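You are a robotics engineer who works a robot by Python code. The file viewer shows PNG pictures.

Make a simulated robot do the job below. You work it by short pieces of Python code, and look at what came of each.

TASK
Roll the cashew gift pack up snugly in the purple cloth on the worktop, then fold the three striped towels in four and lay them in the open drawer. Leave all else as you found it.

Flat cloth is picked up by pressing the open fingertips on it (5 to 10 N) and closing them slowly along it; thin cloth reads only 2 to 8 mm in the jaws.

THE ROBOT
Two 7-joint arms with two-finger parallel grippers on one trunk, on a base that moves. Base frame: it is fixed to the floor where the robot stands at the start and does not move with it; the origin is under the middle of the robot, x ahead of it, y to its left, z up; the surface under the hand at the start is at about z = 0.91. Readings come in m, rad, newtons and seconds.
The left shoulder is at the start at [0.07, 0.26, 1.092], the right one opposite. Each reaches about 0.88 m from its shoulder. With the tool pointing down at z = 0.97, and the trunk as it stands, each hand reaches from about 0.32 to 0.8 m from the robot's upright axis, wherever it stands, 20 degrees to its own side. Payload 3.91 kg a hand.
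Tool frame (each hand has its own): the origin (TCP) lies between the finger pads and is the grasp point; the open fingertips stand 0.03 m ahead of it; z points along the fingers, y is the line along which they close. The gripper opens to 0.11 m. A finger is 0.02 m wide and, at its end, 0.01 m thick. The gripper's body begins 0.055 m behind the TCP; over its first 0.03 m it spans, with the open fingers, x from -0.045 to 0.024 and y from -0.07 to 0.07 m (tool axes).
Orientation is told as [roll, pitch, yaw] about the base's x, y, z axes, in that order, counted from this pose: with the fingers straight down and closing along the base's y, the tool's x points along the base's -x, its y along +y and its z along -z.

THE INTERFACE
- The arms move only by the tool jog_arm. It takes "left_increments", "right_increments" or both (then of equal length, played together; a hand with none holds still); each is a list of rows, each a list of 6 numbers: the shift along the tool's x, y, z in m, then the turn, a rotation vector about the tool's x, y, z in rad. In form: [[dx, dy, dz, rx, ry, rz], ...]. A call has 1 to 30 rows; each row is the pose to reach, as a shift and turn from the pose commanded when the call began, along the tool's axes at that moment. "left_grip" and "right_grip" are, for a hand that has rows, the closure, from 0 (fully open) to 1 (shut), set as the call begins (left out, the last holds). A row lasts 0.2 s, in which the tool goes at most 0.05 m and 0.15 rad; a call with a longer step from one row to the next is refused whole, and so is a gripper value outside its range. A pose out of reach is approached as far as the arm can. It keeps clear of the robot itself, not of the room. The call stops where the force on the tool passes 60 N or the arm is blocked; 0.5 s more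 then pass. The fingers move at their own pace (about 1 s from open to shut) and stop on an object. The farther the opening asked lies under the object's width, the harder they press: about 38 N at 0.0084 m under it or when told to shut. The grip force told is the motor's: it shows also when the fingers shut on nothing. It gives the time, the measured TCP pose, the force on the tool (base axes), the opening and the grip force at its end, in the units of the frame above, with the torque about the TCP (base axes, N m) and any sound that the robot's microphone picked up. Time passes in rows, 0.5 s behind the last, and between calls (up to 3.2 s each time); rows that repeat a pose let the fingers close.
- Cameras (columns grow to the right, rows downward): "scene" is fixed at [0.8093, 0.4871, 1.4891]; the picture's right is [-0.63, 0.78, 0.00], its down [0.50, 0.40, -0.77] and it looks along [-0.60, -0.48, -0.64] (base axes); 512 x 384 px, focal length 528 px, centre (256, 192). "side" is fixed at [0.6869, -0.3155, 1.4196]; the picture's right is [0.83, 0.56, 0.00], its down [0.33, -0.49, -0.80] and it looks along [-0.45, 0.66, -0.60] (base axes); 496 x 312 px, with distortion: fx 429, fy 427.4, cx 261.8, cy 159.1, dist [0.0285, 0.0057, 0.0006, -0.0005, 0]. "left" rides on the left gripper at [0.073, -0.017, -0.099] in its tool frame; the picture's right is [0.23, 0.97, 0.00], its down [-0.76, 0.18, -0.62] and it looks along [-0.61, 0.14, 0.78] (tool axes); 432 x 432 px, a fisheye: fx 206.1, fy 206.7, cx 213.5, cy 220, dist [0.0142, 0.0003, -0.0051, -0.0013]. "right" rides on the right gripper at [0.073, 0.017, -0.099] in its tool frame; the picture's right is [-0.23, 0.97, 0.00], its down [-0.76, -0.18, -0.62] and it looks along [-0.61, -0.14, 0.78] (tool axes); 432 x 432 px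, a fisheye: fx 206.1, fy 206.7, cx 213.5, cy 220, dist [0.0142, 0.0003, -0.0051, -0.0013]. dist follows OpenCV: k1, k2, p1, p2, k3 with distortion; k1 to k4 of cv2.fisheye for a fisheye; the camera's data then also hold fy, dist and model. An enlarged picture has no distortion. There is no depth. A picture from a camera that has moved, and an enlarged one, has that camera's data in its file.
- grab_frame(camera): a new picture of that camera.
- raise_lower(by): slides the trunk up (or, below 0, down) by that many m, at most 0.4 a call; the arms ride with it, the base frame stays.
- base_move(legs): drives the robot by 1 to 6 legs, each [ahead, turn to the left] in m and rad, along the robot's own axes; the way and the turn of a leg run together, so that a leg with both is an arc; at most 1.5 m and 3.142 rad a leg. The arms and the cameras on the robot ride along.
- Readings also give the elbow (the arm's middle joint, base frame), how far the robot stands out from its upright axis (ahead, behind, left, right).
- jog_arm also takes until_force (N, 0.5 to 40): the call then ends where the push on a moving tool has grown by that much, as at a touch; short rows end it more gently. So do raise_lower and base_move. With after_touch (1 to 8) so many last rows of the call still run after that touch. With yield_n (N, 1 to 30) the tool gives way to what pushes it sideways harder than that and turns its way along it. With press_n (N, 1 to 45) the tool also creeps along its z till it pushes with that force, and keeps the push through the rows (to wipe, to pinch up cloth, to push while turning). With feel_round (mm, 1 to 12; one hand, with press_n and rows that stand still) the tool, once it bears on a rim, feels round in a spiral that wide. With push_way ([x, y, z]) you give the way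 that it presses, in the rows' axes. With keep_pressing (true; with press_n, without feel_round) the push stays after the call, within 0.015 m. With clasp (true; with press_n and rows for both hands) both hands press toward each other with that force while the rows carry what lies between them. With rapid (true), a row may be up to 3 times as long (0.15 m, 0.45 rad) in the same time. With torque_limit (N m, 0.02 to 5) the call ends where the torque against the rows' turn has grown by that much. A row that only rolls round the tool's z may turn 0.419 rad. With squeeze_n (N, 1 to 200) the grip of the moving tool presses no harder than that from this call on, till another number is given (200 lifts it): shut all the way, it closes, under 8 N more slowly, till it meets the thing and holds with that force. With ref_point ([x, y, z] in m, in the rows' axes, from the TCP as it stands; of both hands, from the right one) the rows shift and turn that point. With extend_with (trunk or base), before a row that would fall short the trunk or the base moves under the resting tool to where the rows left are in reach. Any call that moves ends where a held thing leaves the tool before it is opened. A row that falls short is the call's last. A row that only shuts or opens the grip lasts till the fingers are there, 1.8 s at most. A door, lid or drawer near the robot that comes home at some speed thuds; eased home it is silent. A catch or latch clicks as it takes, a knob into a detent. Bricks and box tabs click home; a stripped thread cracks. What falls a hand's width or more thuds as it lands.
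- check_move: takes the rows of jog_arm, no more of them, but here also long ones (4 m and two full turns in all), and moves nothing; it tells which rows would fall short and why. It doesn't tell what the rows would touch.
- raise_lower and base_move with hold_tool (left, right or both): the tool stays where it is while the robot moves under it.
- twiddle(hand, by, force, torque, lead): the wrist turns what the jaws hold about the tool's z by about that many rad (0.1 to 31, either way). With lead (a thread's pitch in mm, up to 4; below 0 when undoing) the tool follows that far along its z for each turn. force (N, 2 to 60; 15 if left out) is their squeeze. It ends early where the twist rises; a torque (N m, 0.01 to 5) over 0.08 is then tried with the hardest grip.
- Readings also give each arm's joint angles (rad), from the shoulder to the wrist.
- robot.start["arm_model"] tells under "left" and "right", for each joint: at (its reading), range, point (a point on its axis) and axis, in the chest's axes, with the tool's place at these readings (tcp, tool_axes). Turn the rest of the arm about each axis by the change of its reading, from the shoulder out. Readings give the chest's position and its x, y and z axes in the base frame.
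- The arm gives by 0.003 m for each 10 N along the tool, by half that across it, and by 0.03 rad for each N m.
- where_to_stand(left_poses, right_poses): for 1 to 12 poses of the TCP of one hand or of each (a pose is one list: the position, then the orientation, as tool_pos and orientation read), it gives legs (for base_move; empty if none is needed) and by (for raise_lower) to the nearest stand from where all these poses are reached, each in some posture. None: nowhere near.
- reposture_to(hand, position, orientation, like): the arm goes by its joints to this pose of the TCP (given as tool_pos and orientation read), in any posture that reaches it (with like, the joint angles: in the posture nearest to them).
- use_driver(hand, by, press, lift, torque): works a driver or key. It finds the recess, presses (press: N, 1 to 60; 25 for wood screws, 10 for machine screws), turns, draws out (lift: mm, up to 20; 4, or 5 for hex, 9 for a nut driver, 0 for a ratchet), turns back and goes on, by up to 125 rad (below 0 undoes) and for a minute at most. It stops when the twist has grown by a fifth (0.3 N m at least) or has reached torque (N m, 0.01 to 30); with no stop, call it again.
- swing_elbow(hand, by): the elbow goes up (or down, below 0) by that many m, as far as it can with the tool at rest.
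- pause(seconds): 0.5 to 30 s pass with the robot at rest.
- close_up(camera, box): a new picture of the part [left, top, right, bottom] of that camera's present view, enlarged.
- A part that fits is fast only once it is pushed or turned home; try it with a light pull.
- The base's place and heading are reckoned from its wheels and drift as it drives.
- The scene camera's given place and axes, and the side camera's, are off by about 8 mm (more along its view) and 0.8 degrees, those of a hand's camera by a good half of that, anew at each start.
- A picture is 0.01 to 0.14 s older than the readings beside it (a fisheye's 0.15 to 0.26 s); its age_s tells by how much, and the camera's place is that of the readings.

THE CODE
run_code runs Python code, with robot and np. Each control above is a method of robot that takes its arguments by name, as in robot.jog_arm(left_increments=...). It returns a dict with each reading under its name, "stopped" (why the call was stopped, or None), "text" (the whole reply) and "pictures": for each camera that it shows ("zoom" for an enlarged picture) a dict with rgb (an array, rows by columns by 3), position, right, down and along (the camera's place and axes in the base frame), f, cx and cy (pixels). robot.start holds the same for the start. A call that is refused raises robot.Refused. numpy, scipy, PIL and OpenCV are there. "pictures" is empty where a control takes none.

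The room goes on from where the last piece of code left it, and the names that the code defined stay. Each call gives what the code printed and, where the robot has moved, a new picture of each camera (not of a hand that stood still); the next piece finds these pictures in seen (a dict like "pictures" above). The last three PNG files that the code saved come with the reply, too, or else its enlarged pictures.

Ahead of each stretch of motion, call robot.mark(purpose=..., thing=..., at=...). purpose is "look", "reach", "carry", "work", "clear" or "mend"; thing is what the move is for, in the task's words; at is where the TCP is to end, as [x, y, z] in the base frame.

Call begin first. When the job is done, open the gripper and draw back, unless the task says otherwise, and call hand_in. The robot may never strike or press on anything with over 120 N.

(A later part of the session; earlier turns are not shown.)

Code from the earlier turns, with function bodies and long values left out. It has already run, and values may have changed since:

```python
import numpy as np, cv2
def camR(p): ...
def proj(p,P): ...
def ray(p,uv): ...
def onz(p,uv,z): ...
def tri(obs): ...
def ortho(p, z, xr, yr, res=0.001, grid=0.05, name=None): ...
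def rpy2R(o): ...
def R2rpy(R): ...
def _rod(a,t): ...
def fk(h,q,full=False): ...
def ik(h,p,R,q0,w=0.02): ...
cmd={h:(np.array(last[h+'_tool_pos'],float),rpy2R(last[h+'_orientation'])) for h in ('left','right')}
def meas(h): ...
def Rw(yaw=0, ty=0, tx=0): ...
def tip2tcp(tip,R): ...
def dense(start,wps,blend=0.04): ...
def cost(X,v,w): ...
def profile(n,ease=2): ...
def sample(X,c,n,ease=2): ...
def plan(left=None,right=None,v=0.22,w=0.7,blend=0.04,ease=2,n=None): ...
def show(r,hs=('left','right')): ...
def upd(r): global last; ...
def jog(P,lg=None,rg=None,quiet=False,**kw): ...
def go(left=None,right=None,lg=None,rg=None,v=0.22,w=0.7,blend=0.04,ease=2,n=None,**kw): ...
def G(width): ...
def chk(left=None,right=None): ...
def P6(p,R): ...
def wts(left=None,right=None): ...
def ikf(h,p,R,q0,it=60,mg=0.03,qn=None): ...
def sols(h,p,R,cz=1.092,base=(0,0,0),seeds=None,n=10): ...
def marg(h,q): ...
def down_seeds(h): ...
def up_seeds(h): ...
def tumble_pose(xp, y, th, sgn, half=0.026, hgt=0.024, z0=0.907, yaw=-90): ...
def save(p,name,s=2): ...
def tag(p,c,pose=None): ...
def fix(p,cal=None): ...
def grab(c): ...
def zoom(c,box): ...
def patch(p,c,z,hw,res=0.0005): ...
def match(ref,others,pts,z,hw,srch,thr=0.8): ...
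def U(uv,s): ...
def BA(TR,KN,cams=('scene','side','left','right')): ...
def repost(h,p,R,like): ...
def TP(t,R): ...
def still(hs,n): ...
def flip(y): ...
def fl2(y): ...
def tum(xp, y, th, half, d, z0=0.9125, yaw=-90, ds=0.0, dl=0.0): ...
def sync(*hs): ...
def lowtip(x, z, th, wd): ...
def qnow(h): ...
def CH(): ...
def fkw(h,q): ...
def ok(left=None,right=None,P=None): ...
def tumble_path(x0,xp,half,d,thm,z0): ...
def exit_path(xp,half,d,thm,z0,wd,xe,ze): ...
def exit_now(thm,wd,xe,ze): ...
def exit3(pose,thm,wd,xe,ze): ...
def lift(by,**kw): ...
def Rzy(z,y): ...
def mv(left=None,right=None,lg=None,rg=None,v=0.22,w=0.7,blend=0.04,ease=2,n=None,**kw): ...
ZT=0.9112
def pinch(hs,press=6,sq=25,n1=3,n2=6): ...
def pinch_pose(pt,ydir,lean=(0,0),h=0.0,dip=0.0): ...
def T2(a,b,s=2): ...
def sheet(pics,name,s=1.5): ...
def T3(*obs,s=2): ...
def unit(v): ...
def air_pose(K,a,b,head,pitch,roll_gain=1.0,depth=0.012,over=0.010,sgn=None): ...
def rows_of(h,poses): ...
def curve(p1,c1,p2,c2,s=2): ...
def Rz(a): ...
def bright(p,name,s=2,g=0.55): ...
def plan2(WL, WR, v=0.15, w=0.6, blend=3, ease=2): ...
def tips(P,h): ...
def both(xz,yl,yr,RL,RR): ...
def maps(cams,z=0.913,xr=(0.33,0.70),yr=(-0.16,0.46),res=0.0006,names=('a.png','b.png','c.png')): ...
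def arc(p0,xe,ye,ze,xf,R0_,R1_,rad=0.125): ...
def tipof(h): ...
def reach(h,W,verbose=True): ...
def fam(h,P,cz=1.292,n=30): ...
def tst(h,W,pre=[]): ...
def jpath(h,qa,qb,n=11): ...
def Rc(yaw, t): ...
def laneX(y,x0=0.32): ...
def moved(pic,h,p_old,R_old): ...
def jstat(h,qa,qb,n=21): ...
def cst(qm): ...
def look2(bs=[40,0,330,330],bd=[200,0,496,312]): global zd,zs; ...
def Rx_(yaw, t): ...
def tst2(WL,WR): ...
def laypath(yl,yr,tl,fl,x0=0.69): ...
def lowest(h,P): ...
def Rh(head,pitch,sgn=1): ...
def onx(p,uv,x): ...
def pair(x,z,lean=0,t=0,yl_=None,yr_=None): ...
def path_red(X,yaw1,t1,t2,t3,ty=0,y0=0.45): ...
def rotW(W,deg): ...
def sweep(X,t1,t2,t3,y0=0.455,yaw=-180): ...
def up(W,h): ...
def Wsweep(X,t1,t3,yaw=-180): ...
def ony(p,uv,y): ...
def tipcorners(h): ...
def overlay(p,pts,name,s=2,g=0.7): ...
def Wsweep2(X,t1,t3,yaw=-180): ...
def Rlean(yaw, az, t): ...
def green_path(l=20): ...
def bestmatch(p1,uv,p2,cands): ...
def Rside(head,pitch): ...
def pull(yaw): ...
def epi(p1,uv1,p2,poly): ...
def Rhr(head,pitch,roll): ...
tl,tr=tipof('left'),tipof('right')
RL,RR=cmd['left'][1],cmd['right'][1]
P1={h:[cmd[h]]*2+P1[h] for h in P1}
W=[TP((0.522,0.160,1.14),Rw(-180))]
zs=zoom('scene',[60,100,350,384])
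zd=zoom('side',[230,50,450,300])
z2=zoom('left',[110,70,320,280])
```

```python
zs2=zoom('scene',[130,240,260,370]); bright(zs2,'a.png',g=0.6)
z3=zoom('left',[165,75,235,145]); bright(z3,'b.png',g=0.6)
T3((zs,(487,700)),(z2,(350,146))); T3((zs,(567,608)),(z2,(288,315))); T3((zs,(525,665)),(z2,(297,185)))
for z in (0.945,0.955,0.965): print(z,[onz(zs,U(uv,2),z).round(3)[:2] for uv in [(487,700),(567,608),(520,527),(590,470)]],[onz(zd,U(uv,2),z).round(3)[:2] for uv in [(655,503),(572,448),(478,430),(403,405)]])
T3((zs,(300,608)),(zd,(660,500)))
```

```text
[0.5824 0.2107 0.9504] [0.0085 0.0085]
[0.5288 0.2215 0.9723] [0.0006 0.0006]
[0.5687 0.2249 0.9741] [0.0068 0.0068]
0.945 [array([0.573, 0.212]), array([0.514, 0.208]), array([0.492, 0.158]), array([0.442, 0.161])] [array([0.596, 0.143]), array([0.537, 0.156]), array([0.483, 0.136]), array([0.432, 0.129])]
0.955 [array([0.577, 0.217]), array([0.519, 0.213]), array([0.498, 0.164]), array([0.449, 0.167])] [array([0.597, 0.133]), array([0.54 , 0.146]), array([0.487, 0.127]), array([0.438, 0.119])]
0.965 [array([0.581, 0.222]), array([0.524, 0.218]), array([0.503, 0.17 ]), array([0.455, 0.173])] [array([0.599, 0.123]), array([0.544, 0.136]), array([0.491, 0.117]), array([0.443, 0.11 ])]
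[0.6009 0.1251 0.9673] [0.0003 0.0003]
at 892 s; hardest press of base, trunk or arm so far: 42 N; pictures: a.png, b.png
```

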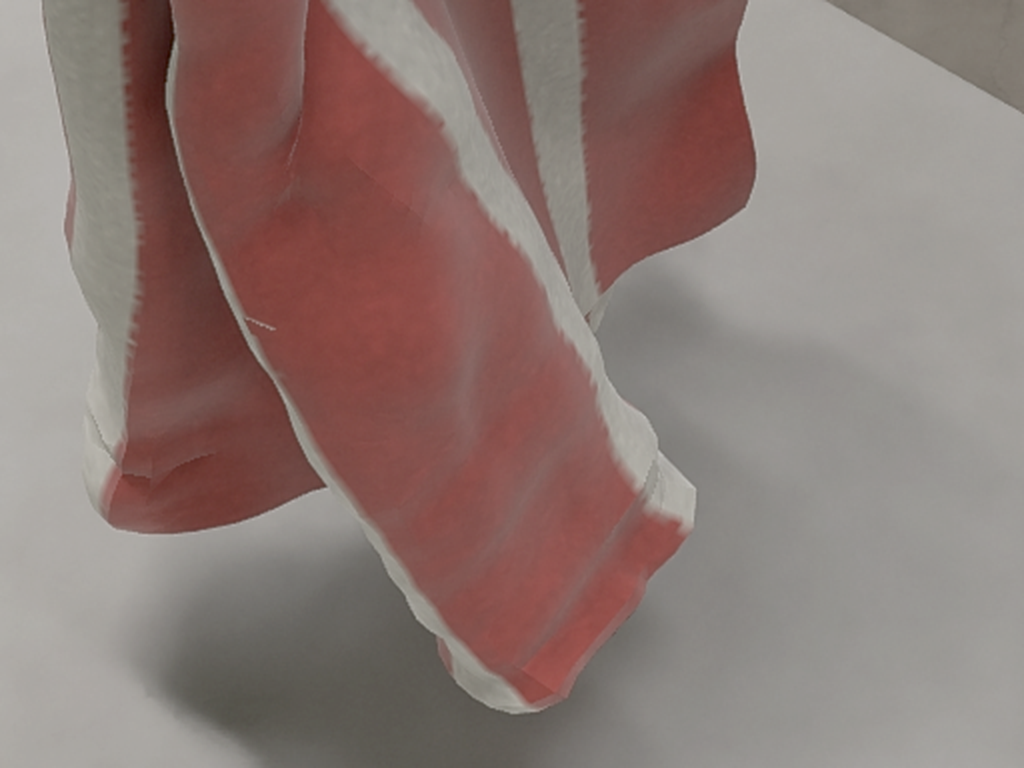

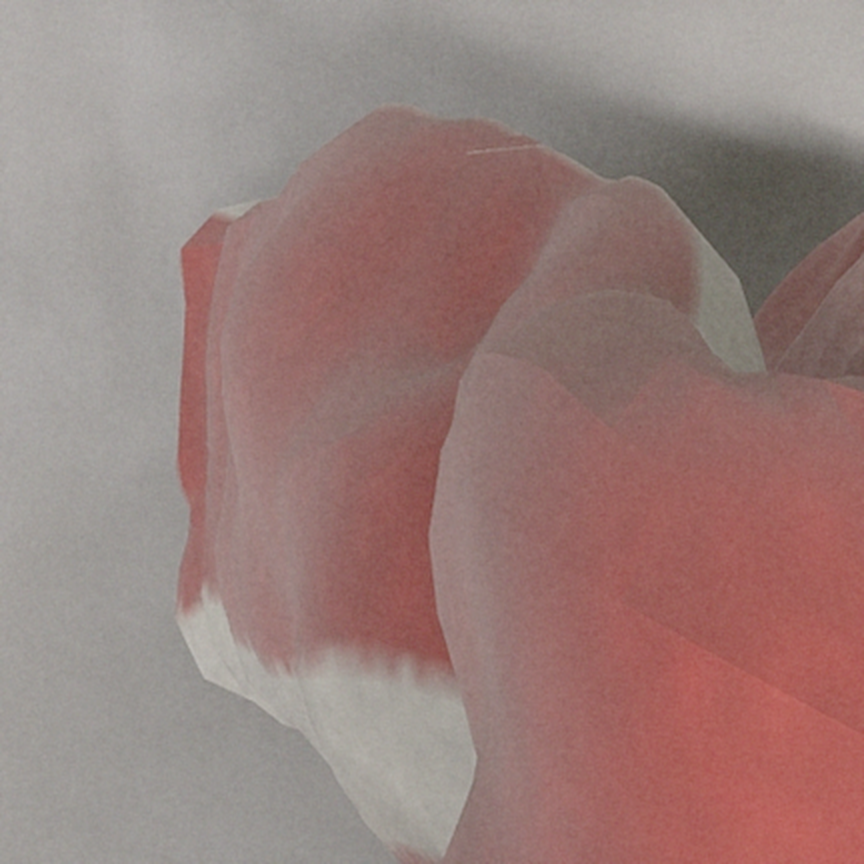

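```python
X=0.042
Wr=[TP((0.27,0.44,1.14),Rw(-95,0,-5)),TP((0.17,0.445,1.125),Rw(-45,0,-12)),TP((X+0.02,0.455,1.06),Rw(-4,0,-20)),TP((X,0.455,1.01),Rw(0,0,-20)),TP((X,0.46,0.965),Rw(0,0,-20)),
    TP((X,0.55,0.955),Rw(0,0,-20)),TP((X,0.63,0.915),Rw(0,0,-20)),TP((X,0.695,0.865),Rw(0,0,-21)),TP((X,0.738,0.822),Rw(0,0,-21)),TP((X,0.752,0.800),Rw(0,0,-21))]
Wout=[TP((X,0.766,0.81),Rw(0,0,-18)),TP((X,0.78,0.86),Rw(0,0,-14)),TP((X+0.02,0.75,0.94),Rw(0,0,-8)),TP((X+0.05,0.70,1.0),Rw(0,0,-4))]
for b in (35,38,42):
    Wt=rotW(Wr+Wout,-b); P=plan(left=Wt,v=0.16,w=0.6,blend=0.03); print(b,ok(P=P))
```

```text
35 True
38 True
42 True
at 892 s; hardest press of base, trunk or arm so far: 42 N; pictures: scene, side
```

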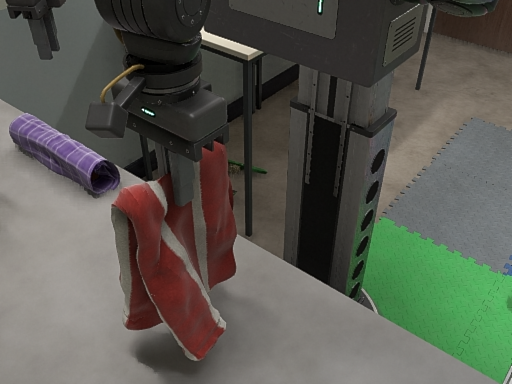

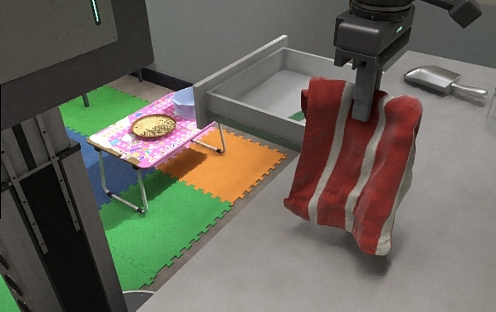

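```python
robot.mark(purpose='carry',thing='red striped towel',at=list(map(float,Wr[-1][0])))
r=robot.base_move(legs=[[0,float(np.radians(36))]]); upd(r); sync(); show(r,['left'])
if not r['stopped']:
    r=mv(left=Wr[:5],v=0.16,w=0.6,blend=0.03); print('lean' in r['text'])
    z2=grab('left'); bright(z2,'a.png',g=0.6)
    ortho(z2,0.785,(-0.10,0.40),(0.36,0.96),0.0006,grid=0.05,name='b.png')
```

```text
left [0.3318 0.4338 1.1667] [  -0.3   -0.2 -144.1] F [0.8, 0.1, -0.1] w 0.0034 g 34.4 q [2.142, 0.33, -2.004, 1.758, -1.248, 0.487, -0.182]
t 895.0 stopped None
left [0.0416 0.4709 0.9922] [-19.9   0.   -0.2] F [1.1, 0.2, 0.7] w 0.0034 g 33.7 q [1.873, 1.222, -2.171, 2.327, -1.126, 0.178, 1.998]
t 900.9 stopped None
False
at 901 s; hardest press of base, trunk or arm so far: 42 N; pictures: scene, right, left, side, a.png, b.png
```

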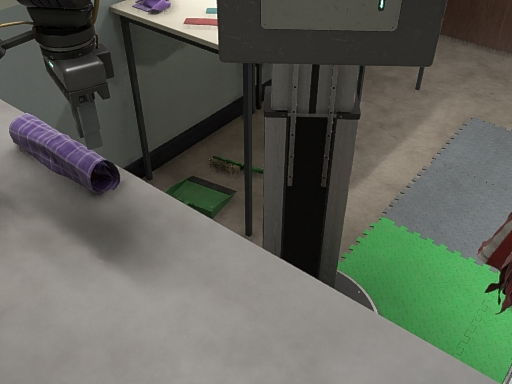

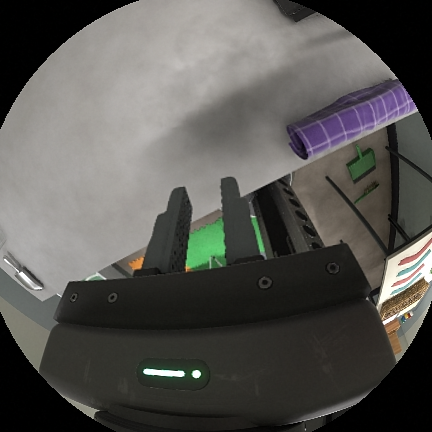

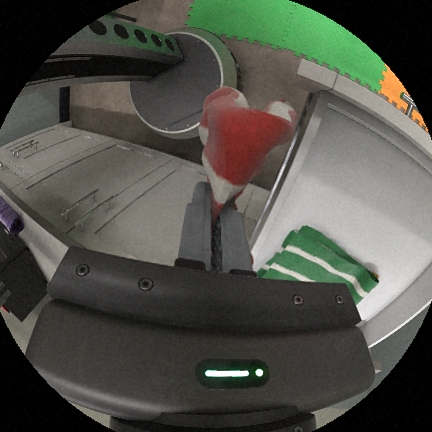

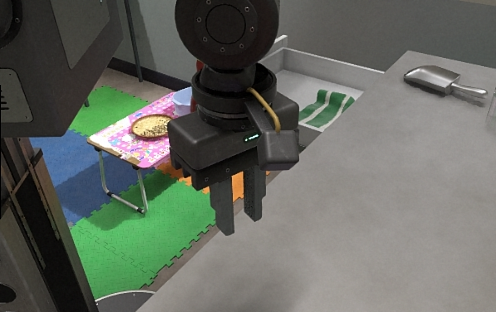

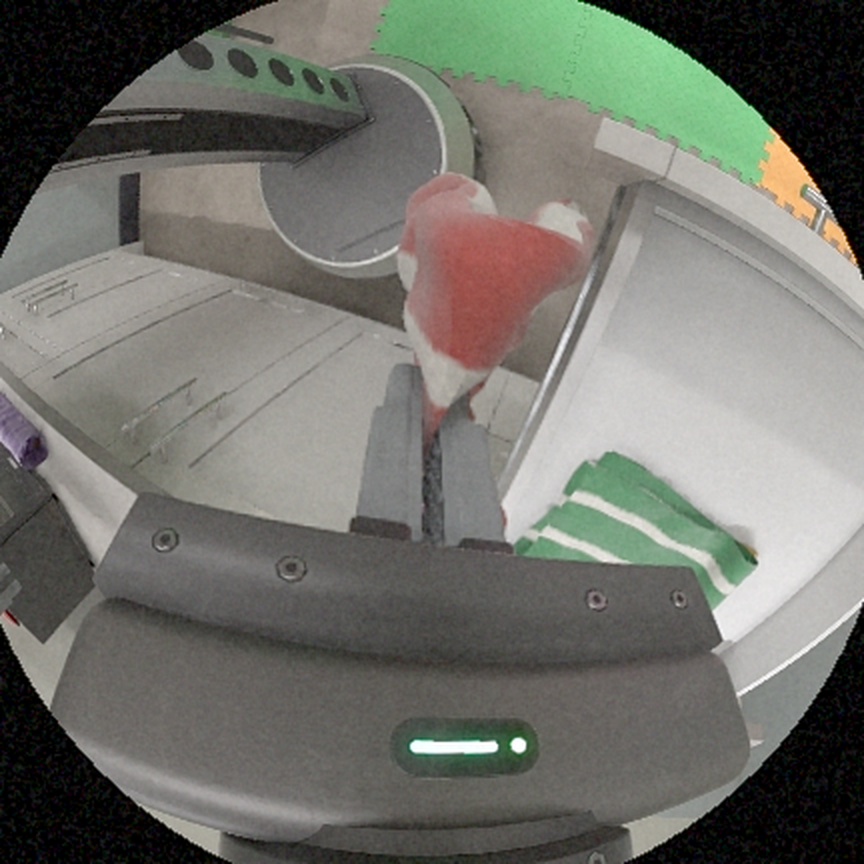

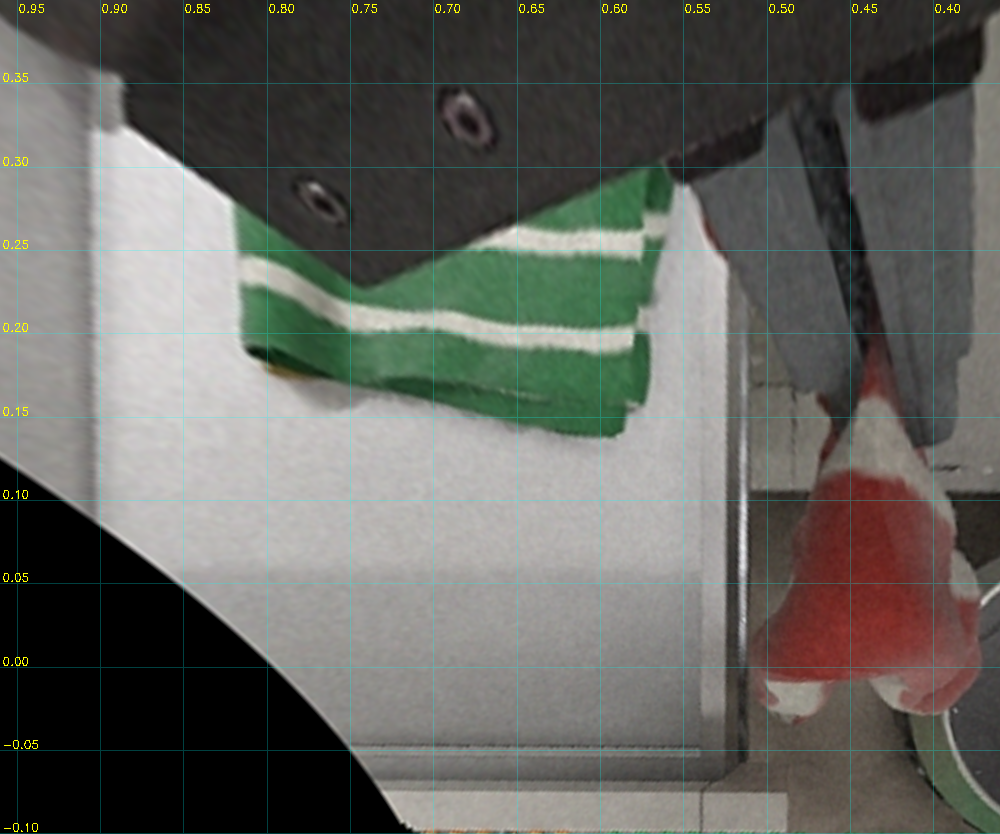

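```python
X=0.049
Wr2=[TP((X,0.55,0.955),Rw(0,0,-20)),TP((X,0.63,0.915),Rw(0,0,-20)),TP((X,0.695,0.865),Rw(0,0,-21)),TP((X,0.738,0.822),Rw(0,0,-21)),TP((X,0.755,0.800),Rw(0,0,-21))]
robot.mark(purpose='carry',thing='red striped towel',at=list(map(float,Wr2[-1][0])))
r=mv(left=Wr2,v=0.10,w=0.6,blend=0.03); print('lean' in r['text'])
z2=grab('left'); bright(z2,'a.png',g=0.6)
ortho(z2,0.778,(-0.10,0.36),(0.50,0.96),0.0005,grid=0.05,name='b.png')
zd=zoom('side',[200,30,380,160]); bright(zd,'c.png',g=0.7)
```

```text
left [0.0491 0.7667 0.8275] [-21.   -0.2   0.1] F [1.2, -0.3, 0.7] w 0.0034 g 33.8 q [1.241, 0.661, -2.527, 0.382, -0.855, 1.154, 1.044]
t 905.5 stopped None
False
at 906 s; hardest press of base, trunk or arm so far: 42 N; pictures: scene, left, side, a.png, b.png, c.png
```

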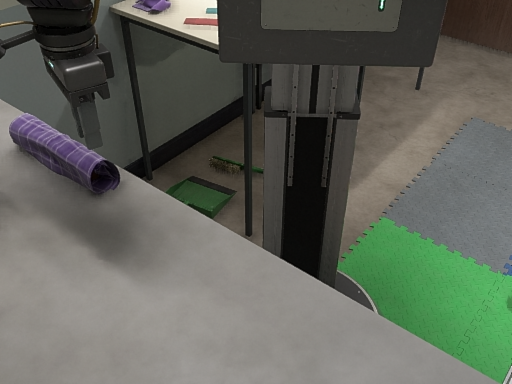

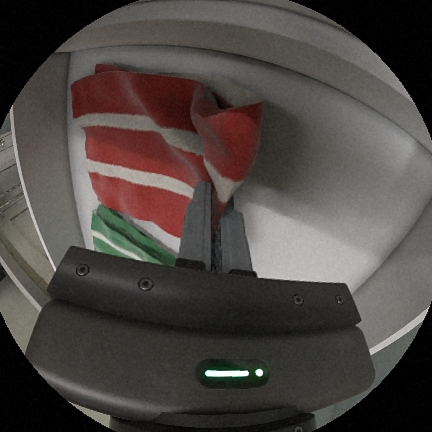

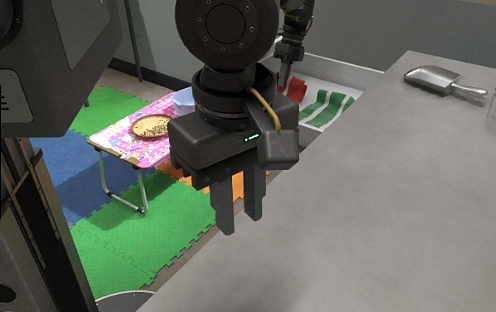

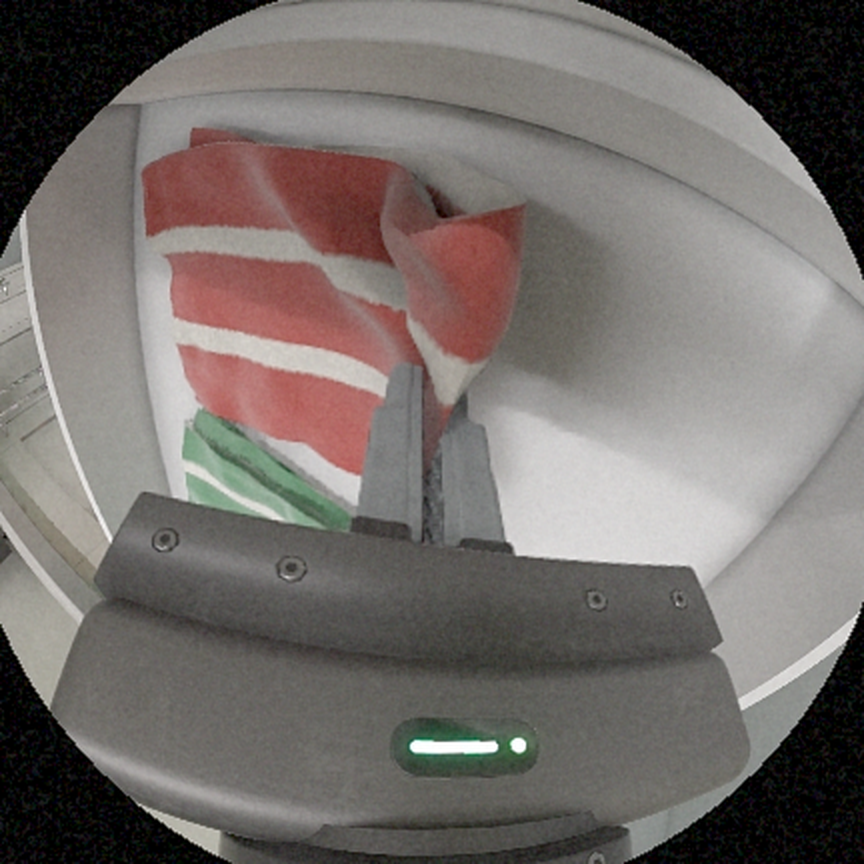

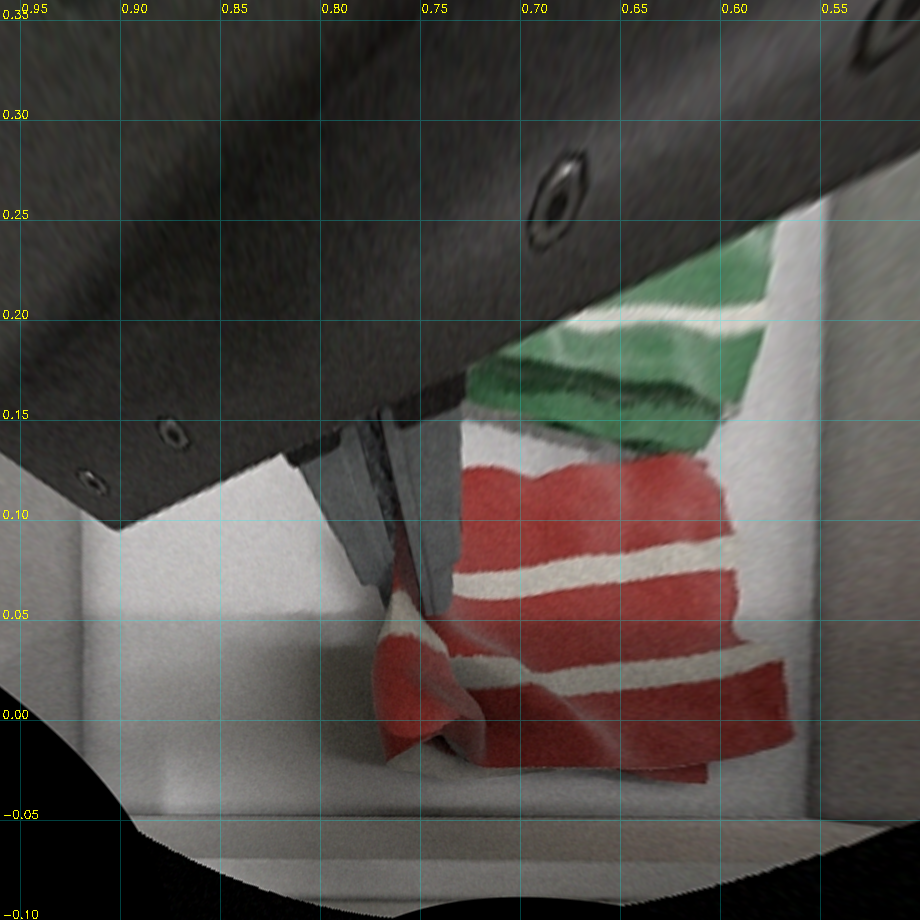

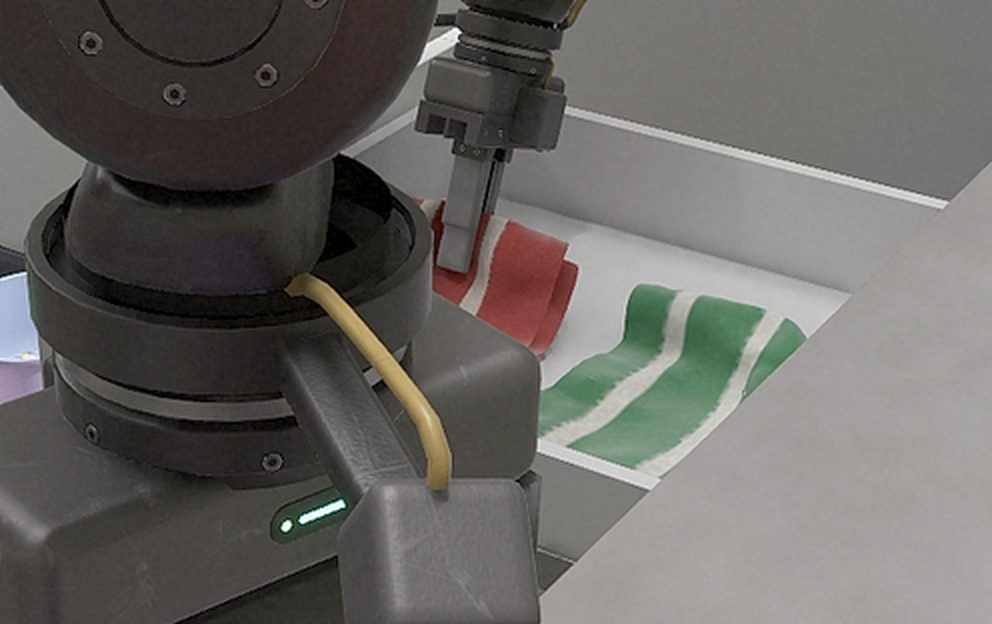

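```python
t=tipof('left')
W=[TP(t+[0,0.015,0.008],Rw(0,0,-18)),TP(t+[0,0.030,0.055],Rw(0,0,-13)),TP((0.06,0.75,0.94),Rw(0,0,-8)),TP((0.08,0.69,1.0),Rw(0,0,-4))]
P=plan(left=W,v=0.10,w=0.6,blend=0.02); P['left']=[cmd['left']]*2+P['left']
if ok(P=P):
    robot.mark(purpose='clear',thing='red striped towel',at=list(map(float,W[-1][0])))
    r=jog(P,lg=G(0.035)); print('lean' in r['text'])
    zd=zoom('side',[200,30,380,160]); bright(zd,'c.png',g=0.7)
    z2=grab('left'); bright(z2,'a.png',g=0.6)
    ortho(z2,0.778,(-0.10,0.38),(0.50,0.96),0.0005,grid=0.05,name='b.png')
```

```text
left [0.0804 0.6928 1.0299] [-4.1  0.   0. ] F [0.8, 0.3, 0.1] w 0.0354 g 0.0 q [1.946, 1.11, -2.143, 1.627, -1.339, 0.222, 1.435]
t 910.0 stopped None
False
at 910 s; hardest press of base, trunk or arm so far: 42 N; pictures: scene, left, side, c.png, a.png, b.png
```

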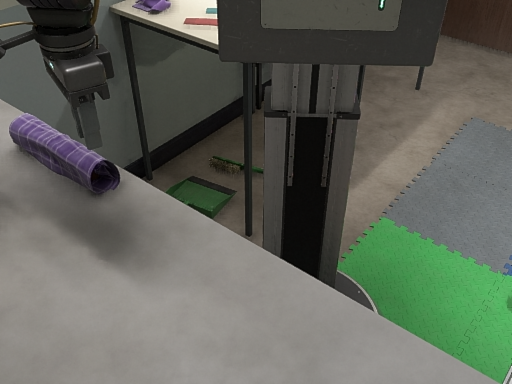

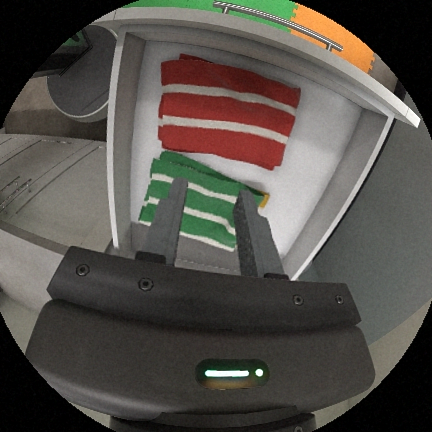

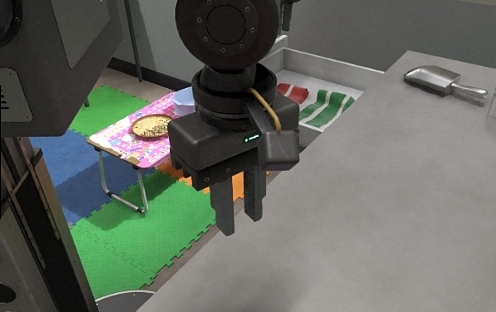

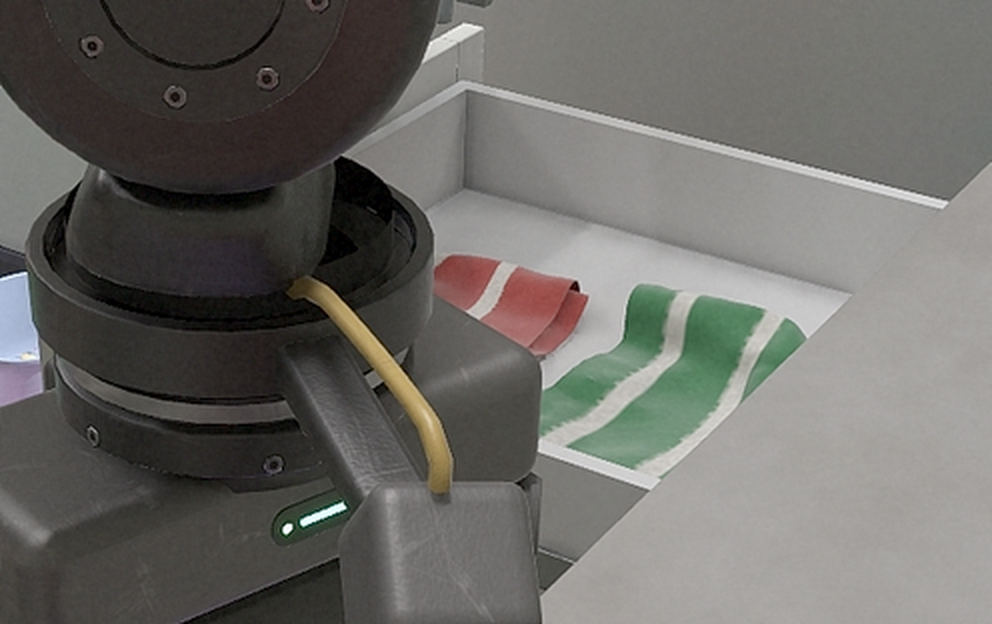

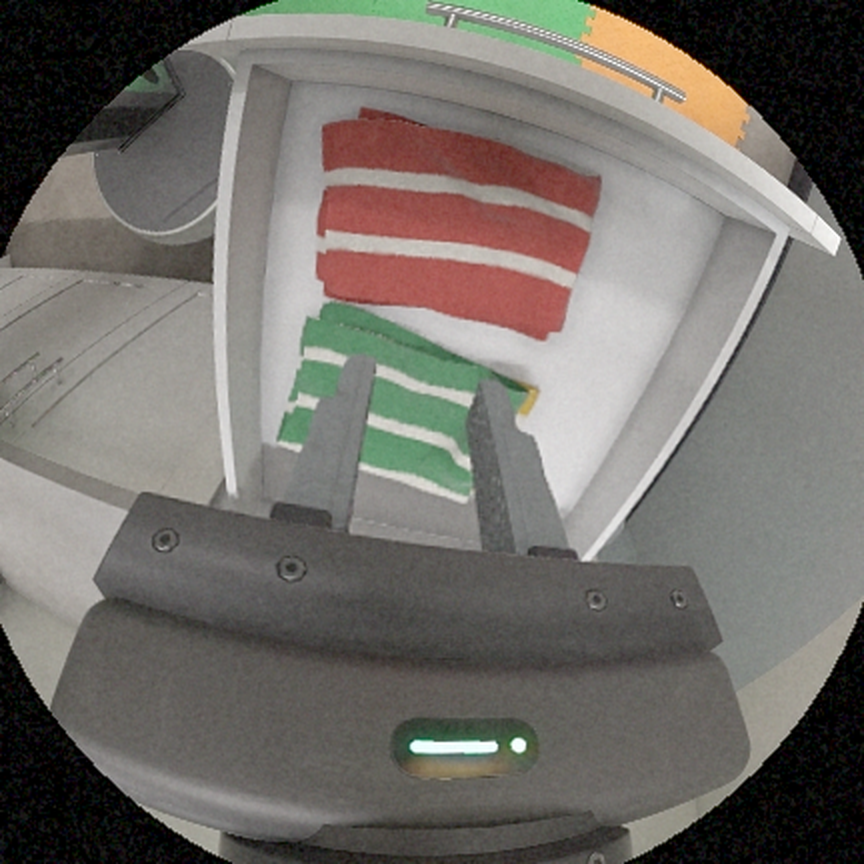

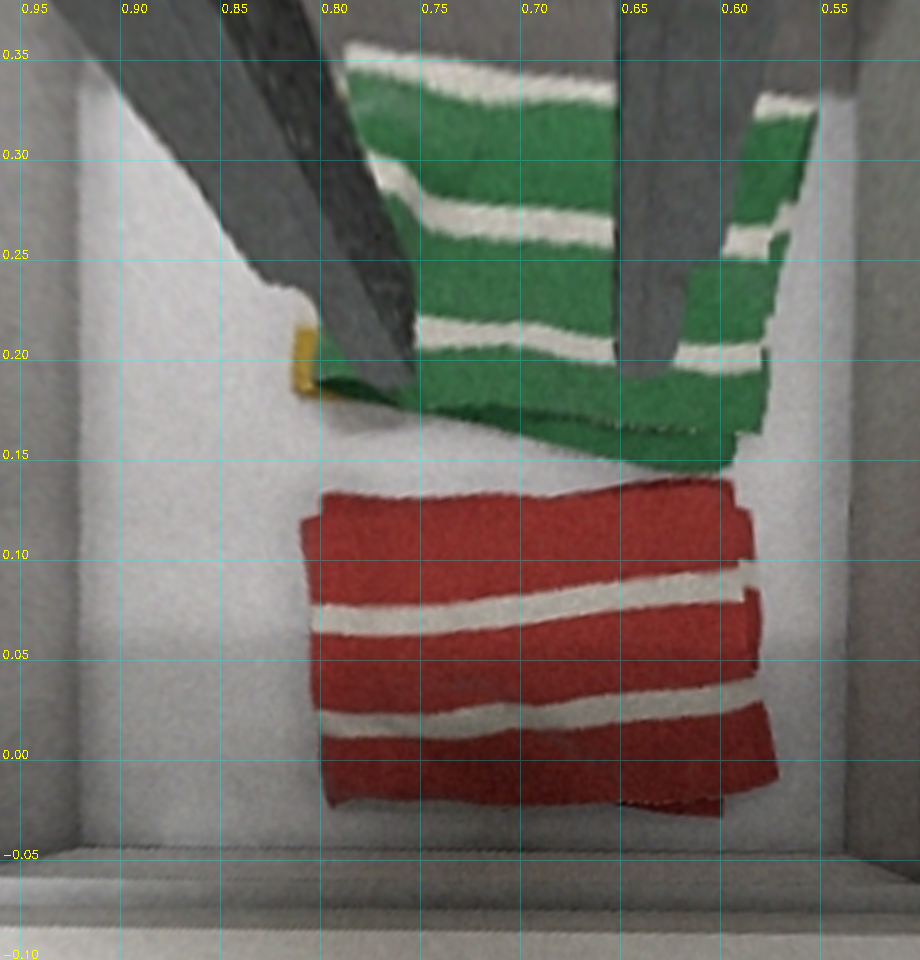

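```python
zs=zoom('scene',[0,95,150,210]); bright(zs,'a.png',g=0.7)
zr=zoom('right',[270,50,420,200]); bright(zr,'b.png',g=0.6)
zl=zoom('left',[140,40,310,210]); bright(zl,'c.png',g=0.6)
```

```text
at 910 s; hardest press of base, trunk or arm so far: 42 N; pictures: a.png, b.png, c.png
```

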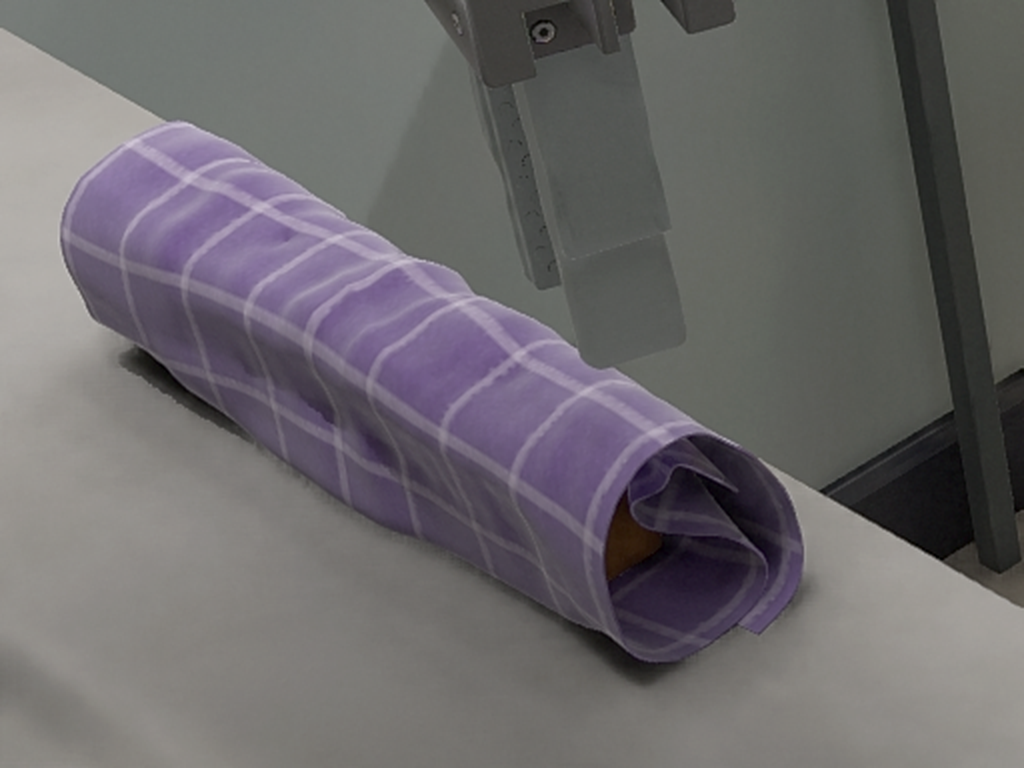

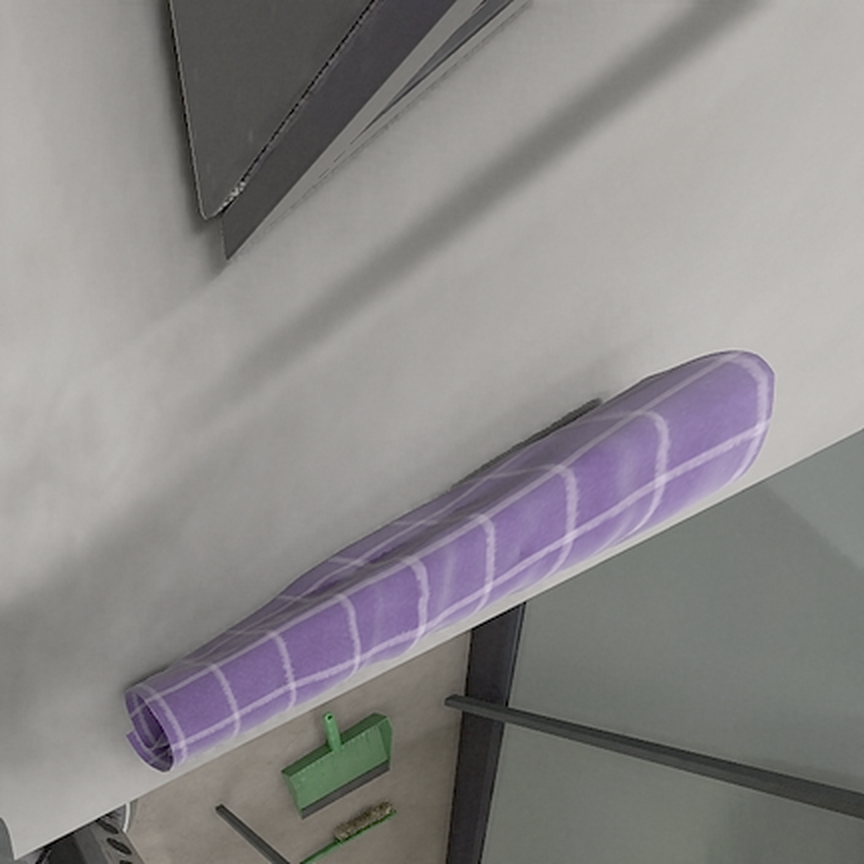

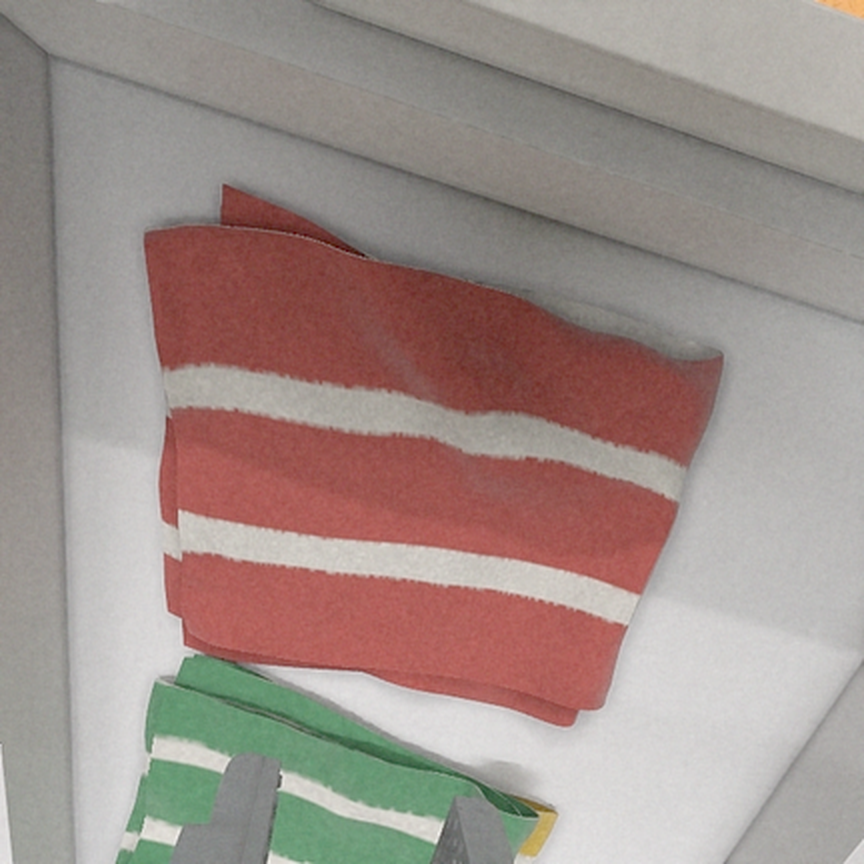

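```python
sync()
WL=[TP((0.13,0.58,1.12),Rw(-10))]; WR=[TP(tipof('right')+[0,0,0.06],cmd['right'][1])]
P=plan2(WL,WR,v=0.15,w=0.6,blend=2)
if ok(P=P):
    robot.mark(purpose='clear',thing='striped towels in the drawer',at=list(map(float,WL[-1][0])))
    r=jog(P,lg=0.0,rg=0.0); print('lean' in r['text']); print(r['text'][-60:])
    zd=zoom('side',[250,20,496,180]); bright(zd,'a.png',g=0.8)
    s0=robot.start['pictures']['side']['rgb']; from PIL import Image
    Image.fromarray(np.vstack([s0,grab('side')['rgb']])).resize((992,1248)).save('b.png')
    bright(grab('left'),'c.png',g=0.7)
```

```text
left [0.1296 0.5804 1.1497] [-0.2  0.  -9.9] F [0.5, 0.2, 0.2] w 0.11 g 0.1 q [2.327, 0.935, -2.217, 2.051, -1.37, 0.374, 1.785]
right [ 0.4842 -0.0581  1.1905] [  0.1   0.1 160.7] F [0.3, -0.3, -0.1] w 0.1095 g 0.0 q [2.524, 0.888, -2.149, 2.431, -1.281, 0.52, 0.838]
t 912.1 stopped None
False
0001, 1.0]]
hardest press of base, trunk or arm so far: 42 N
at 912 s; hardest press of base, trunk or arm so far: 42 N; pictures: scene, right, left, side, a.png, b.png, c.png
```

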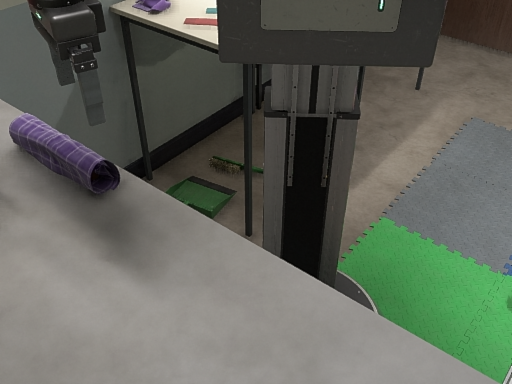

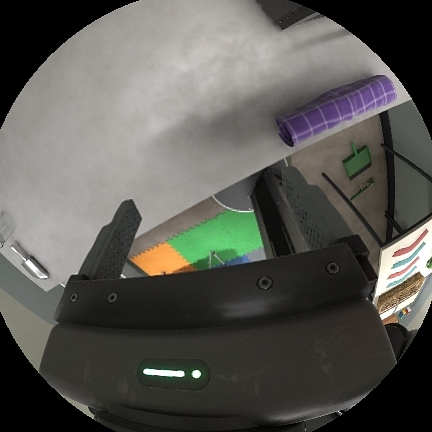

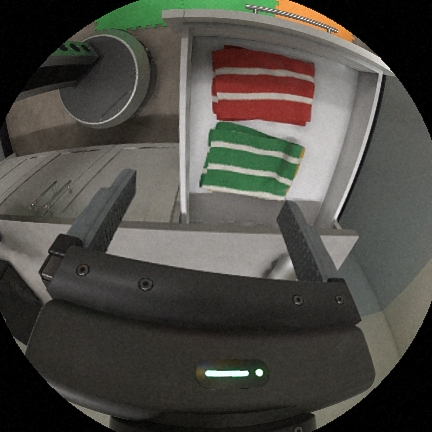

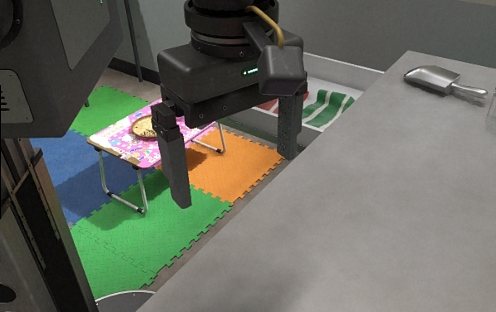

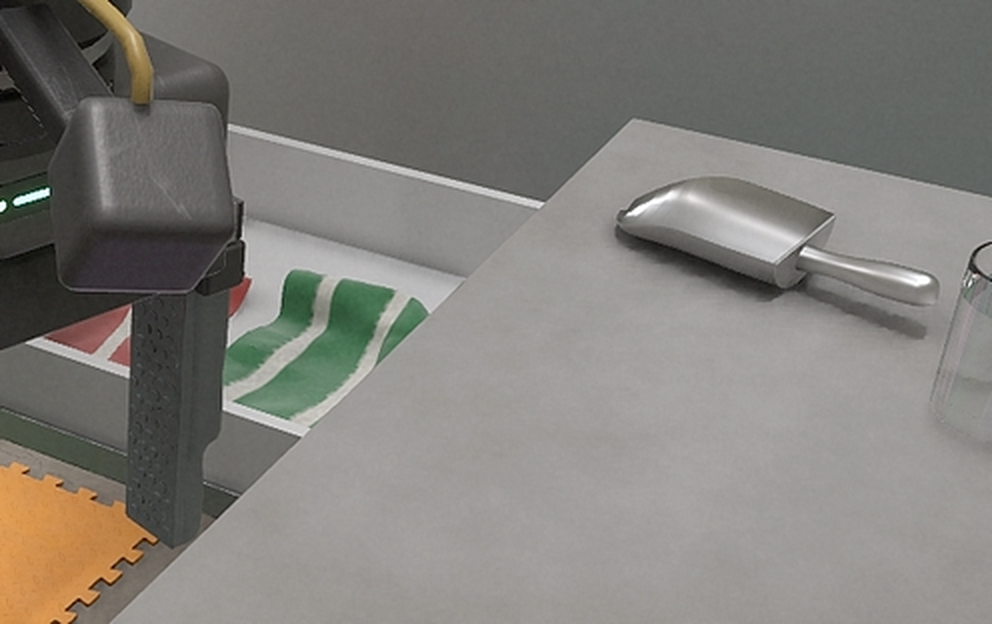

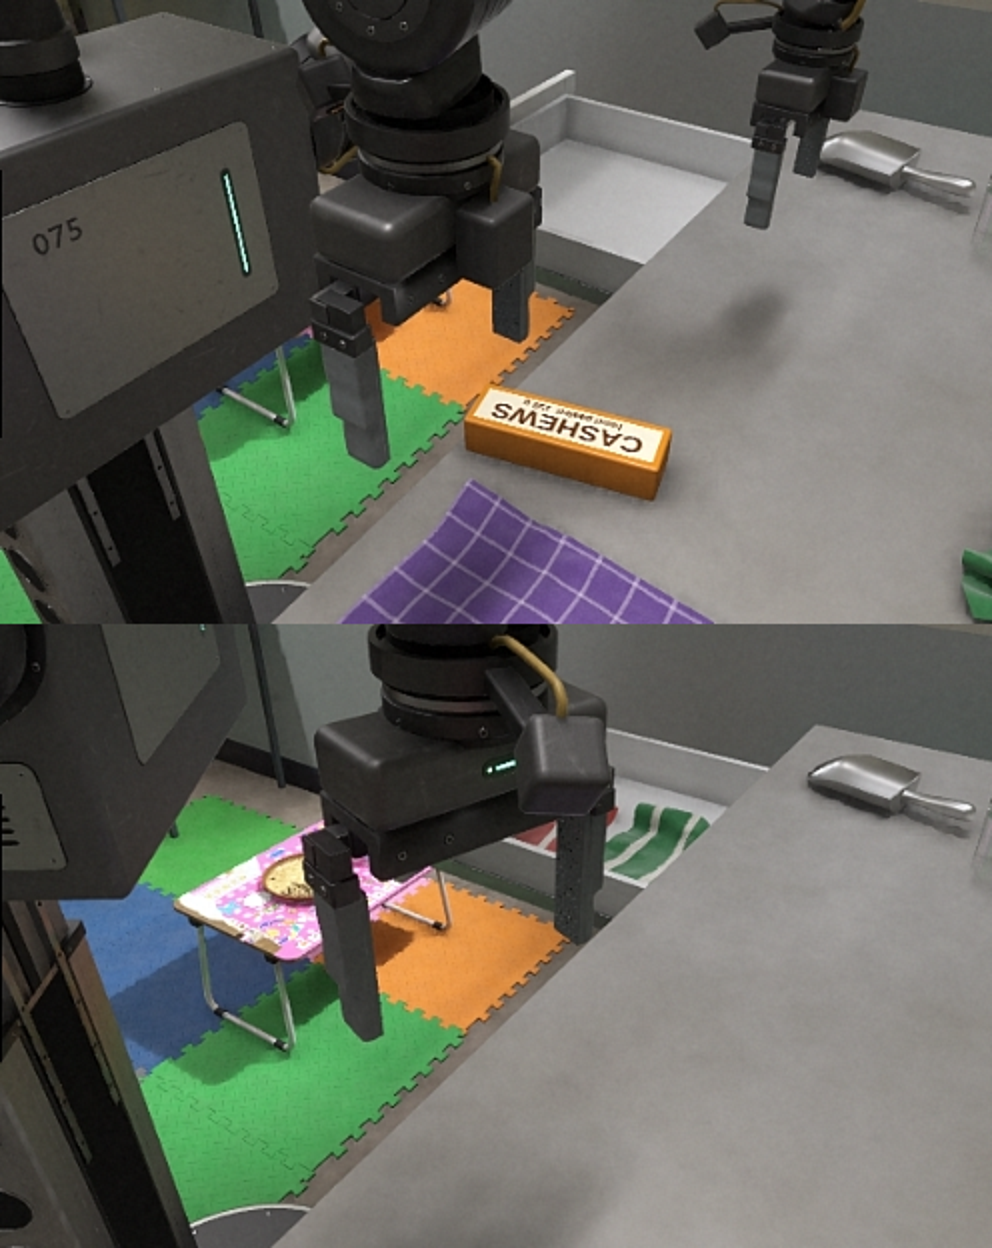

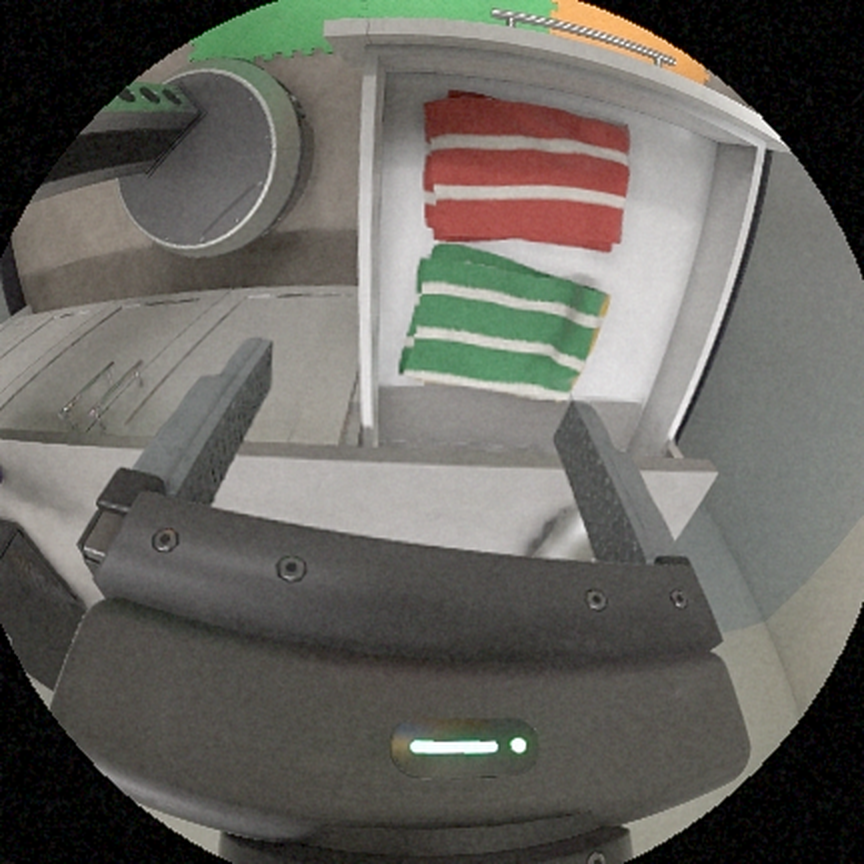

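Request:
hand_in()

```text
Handed in.
```

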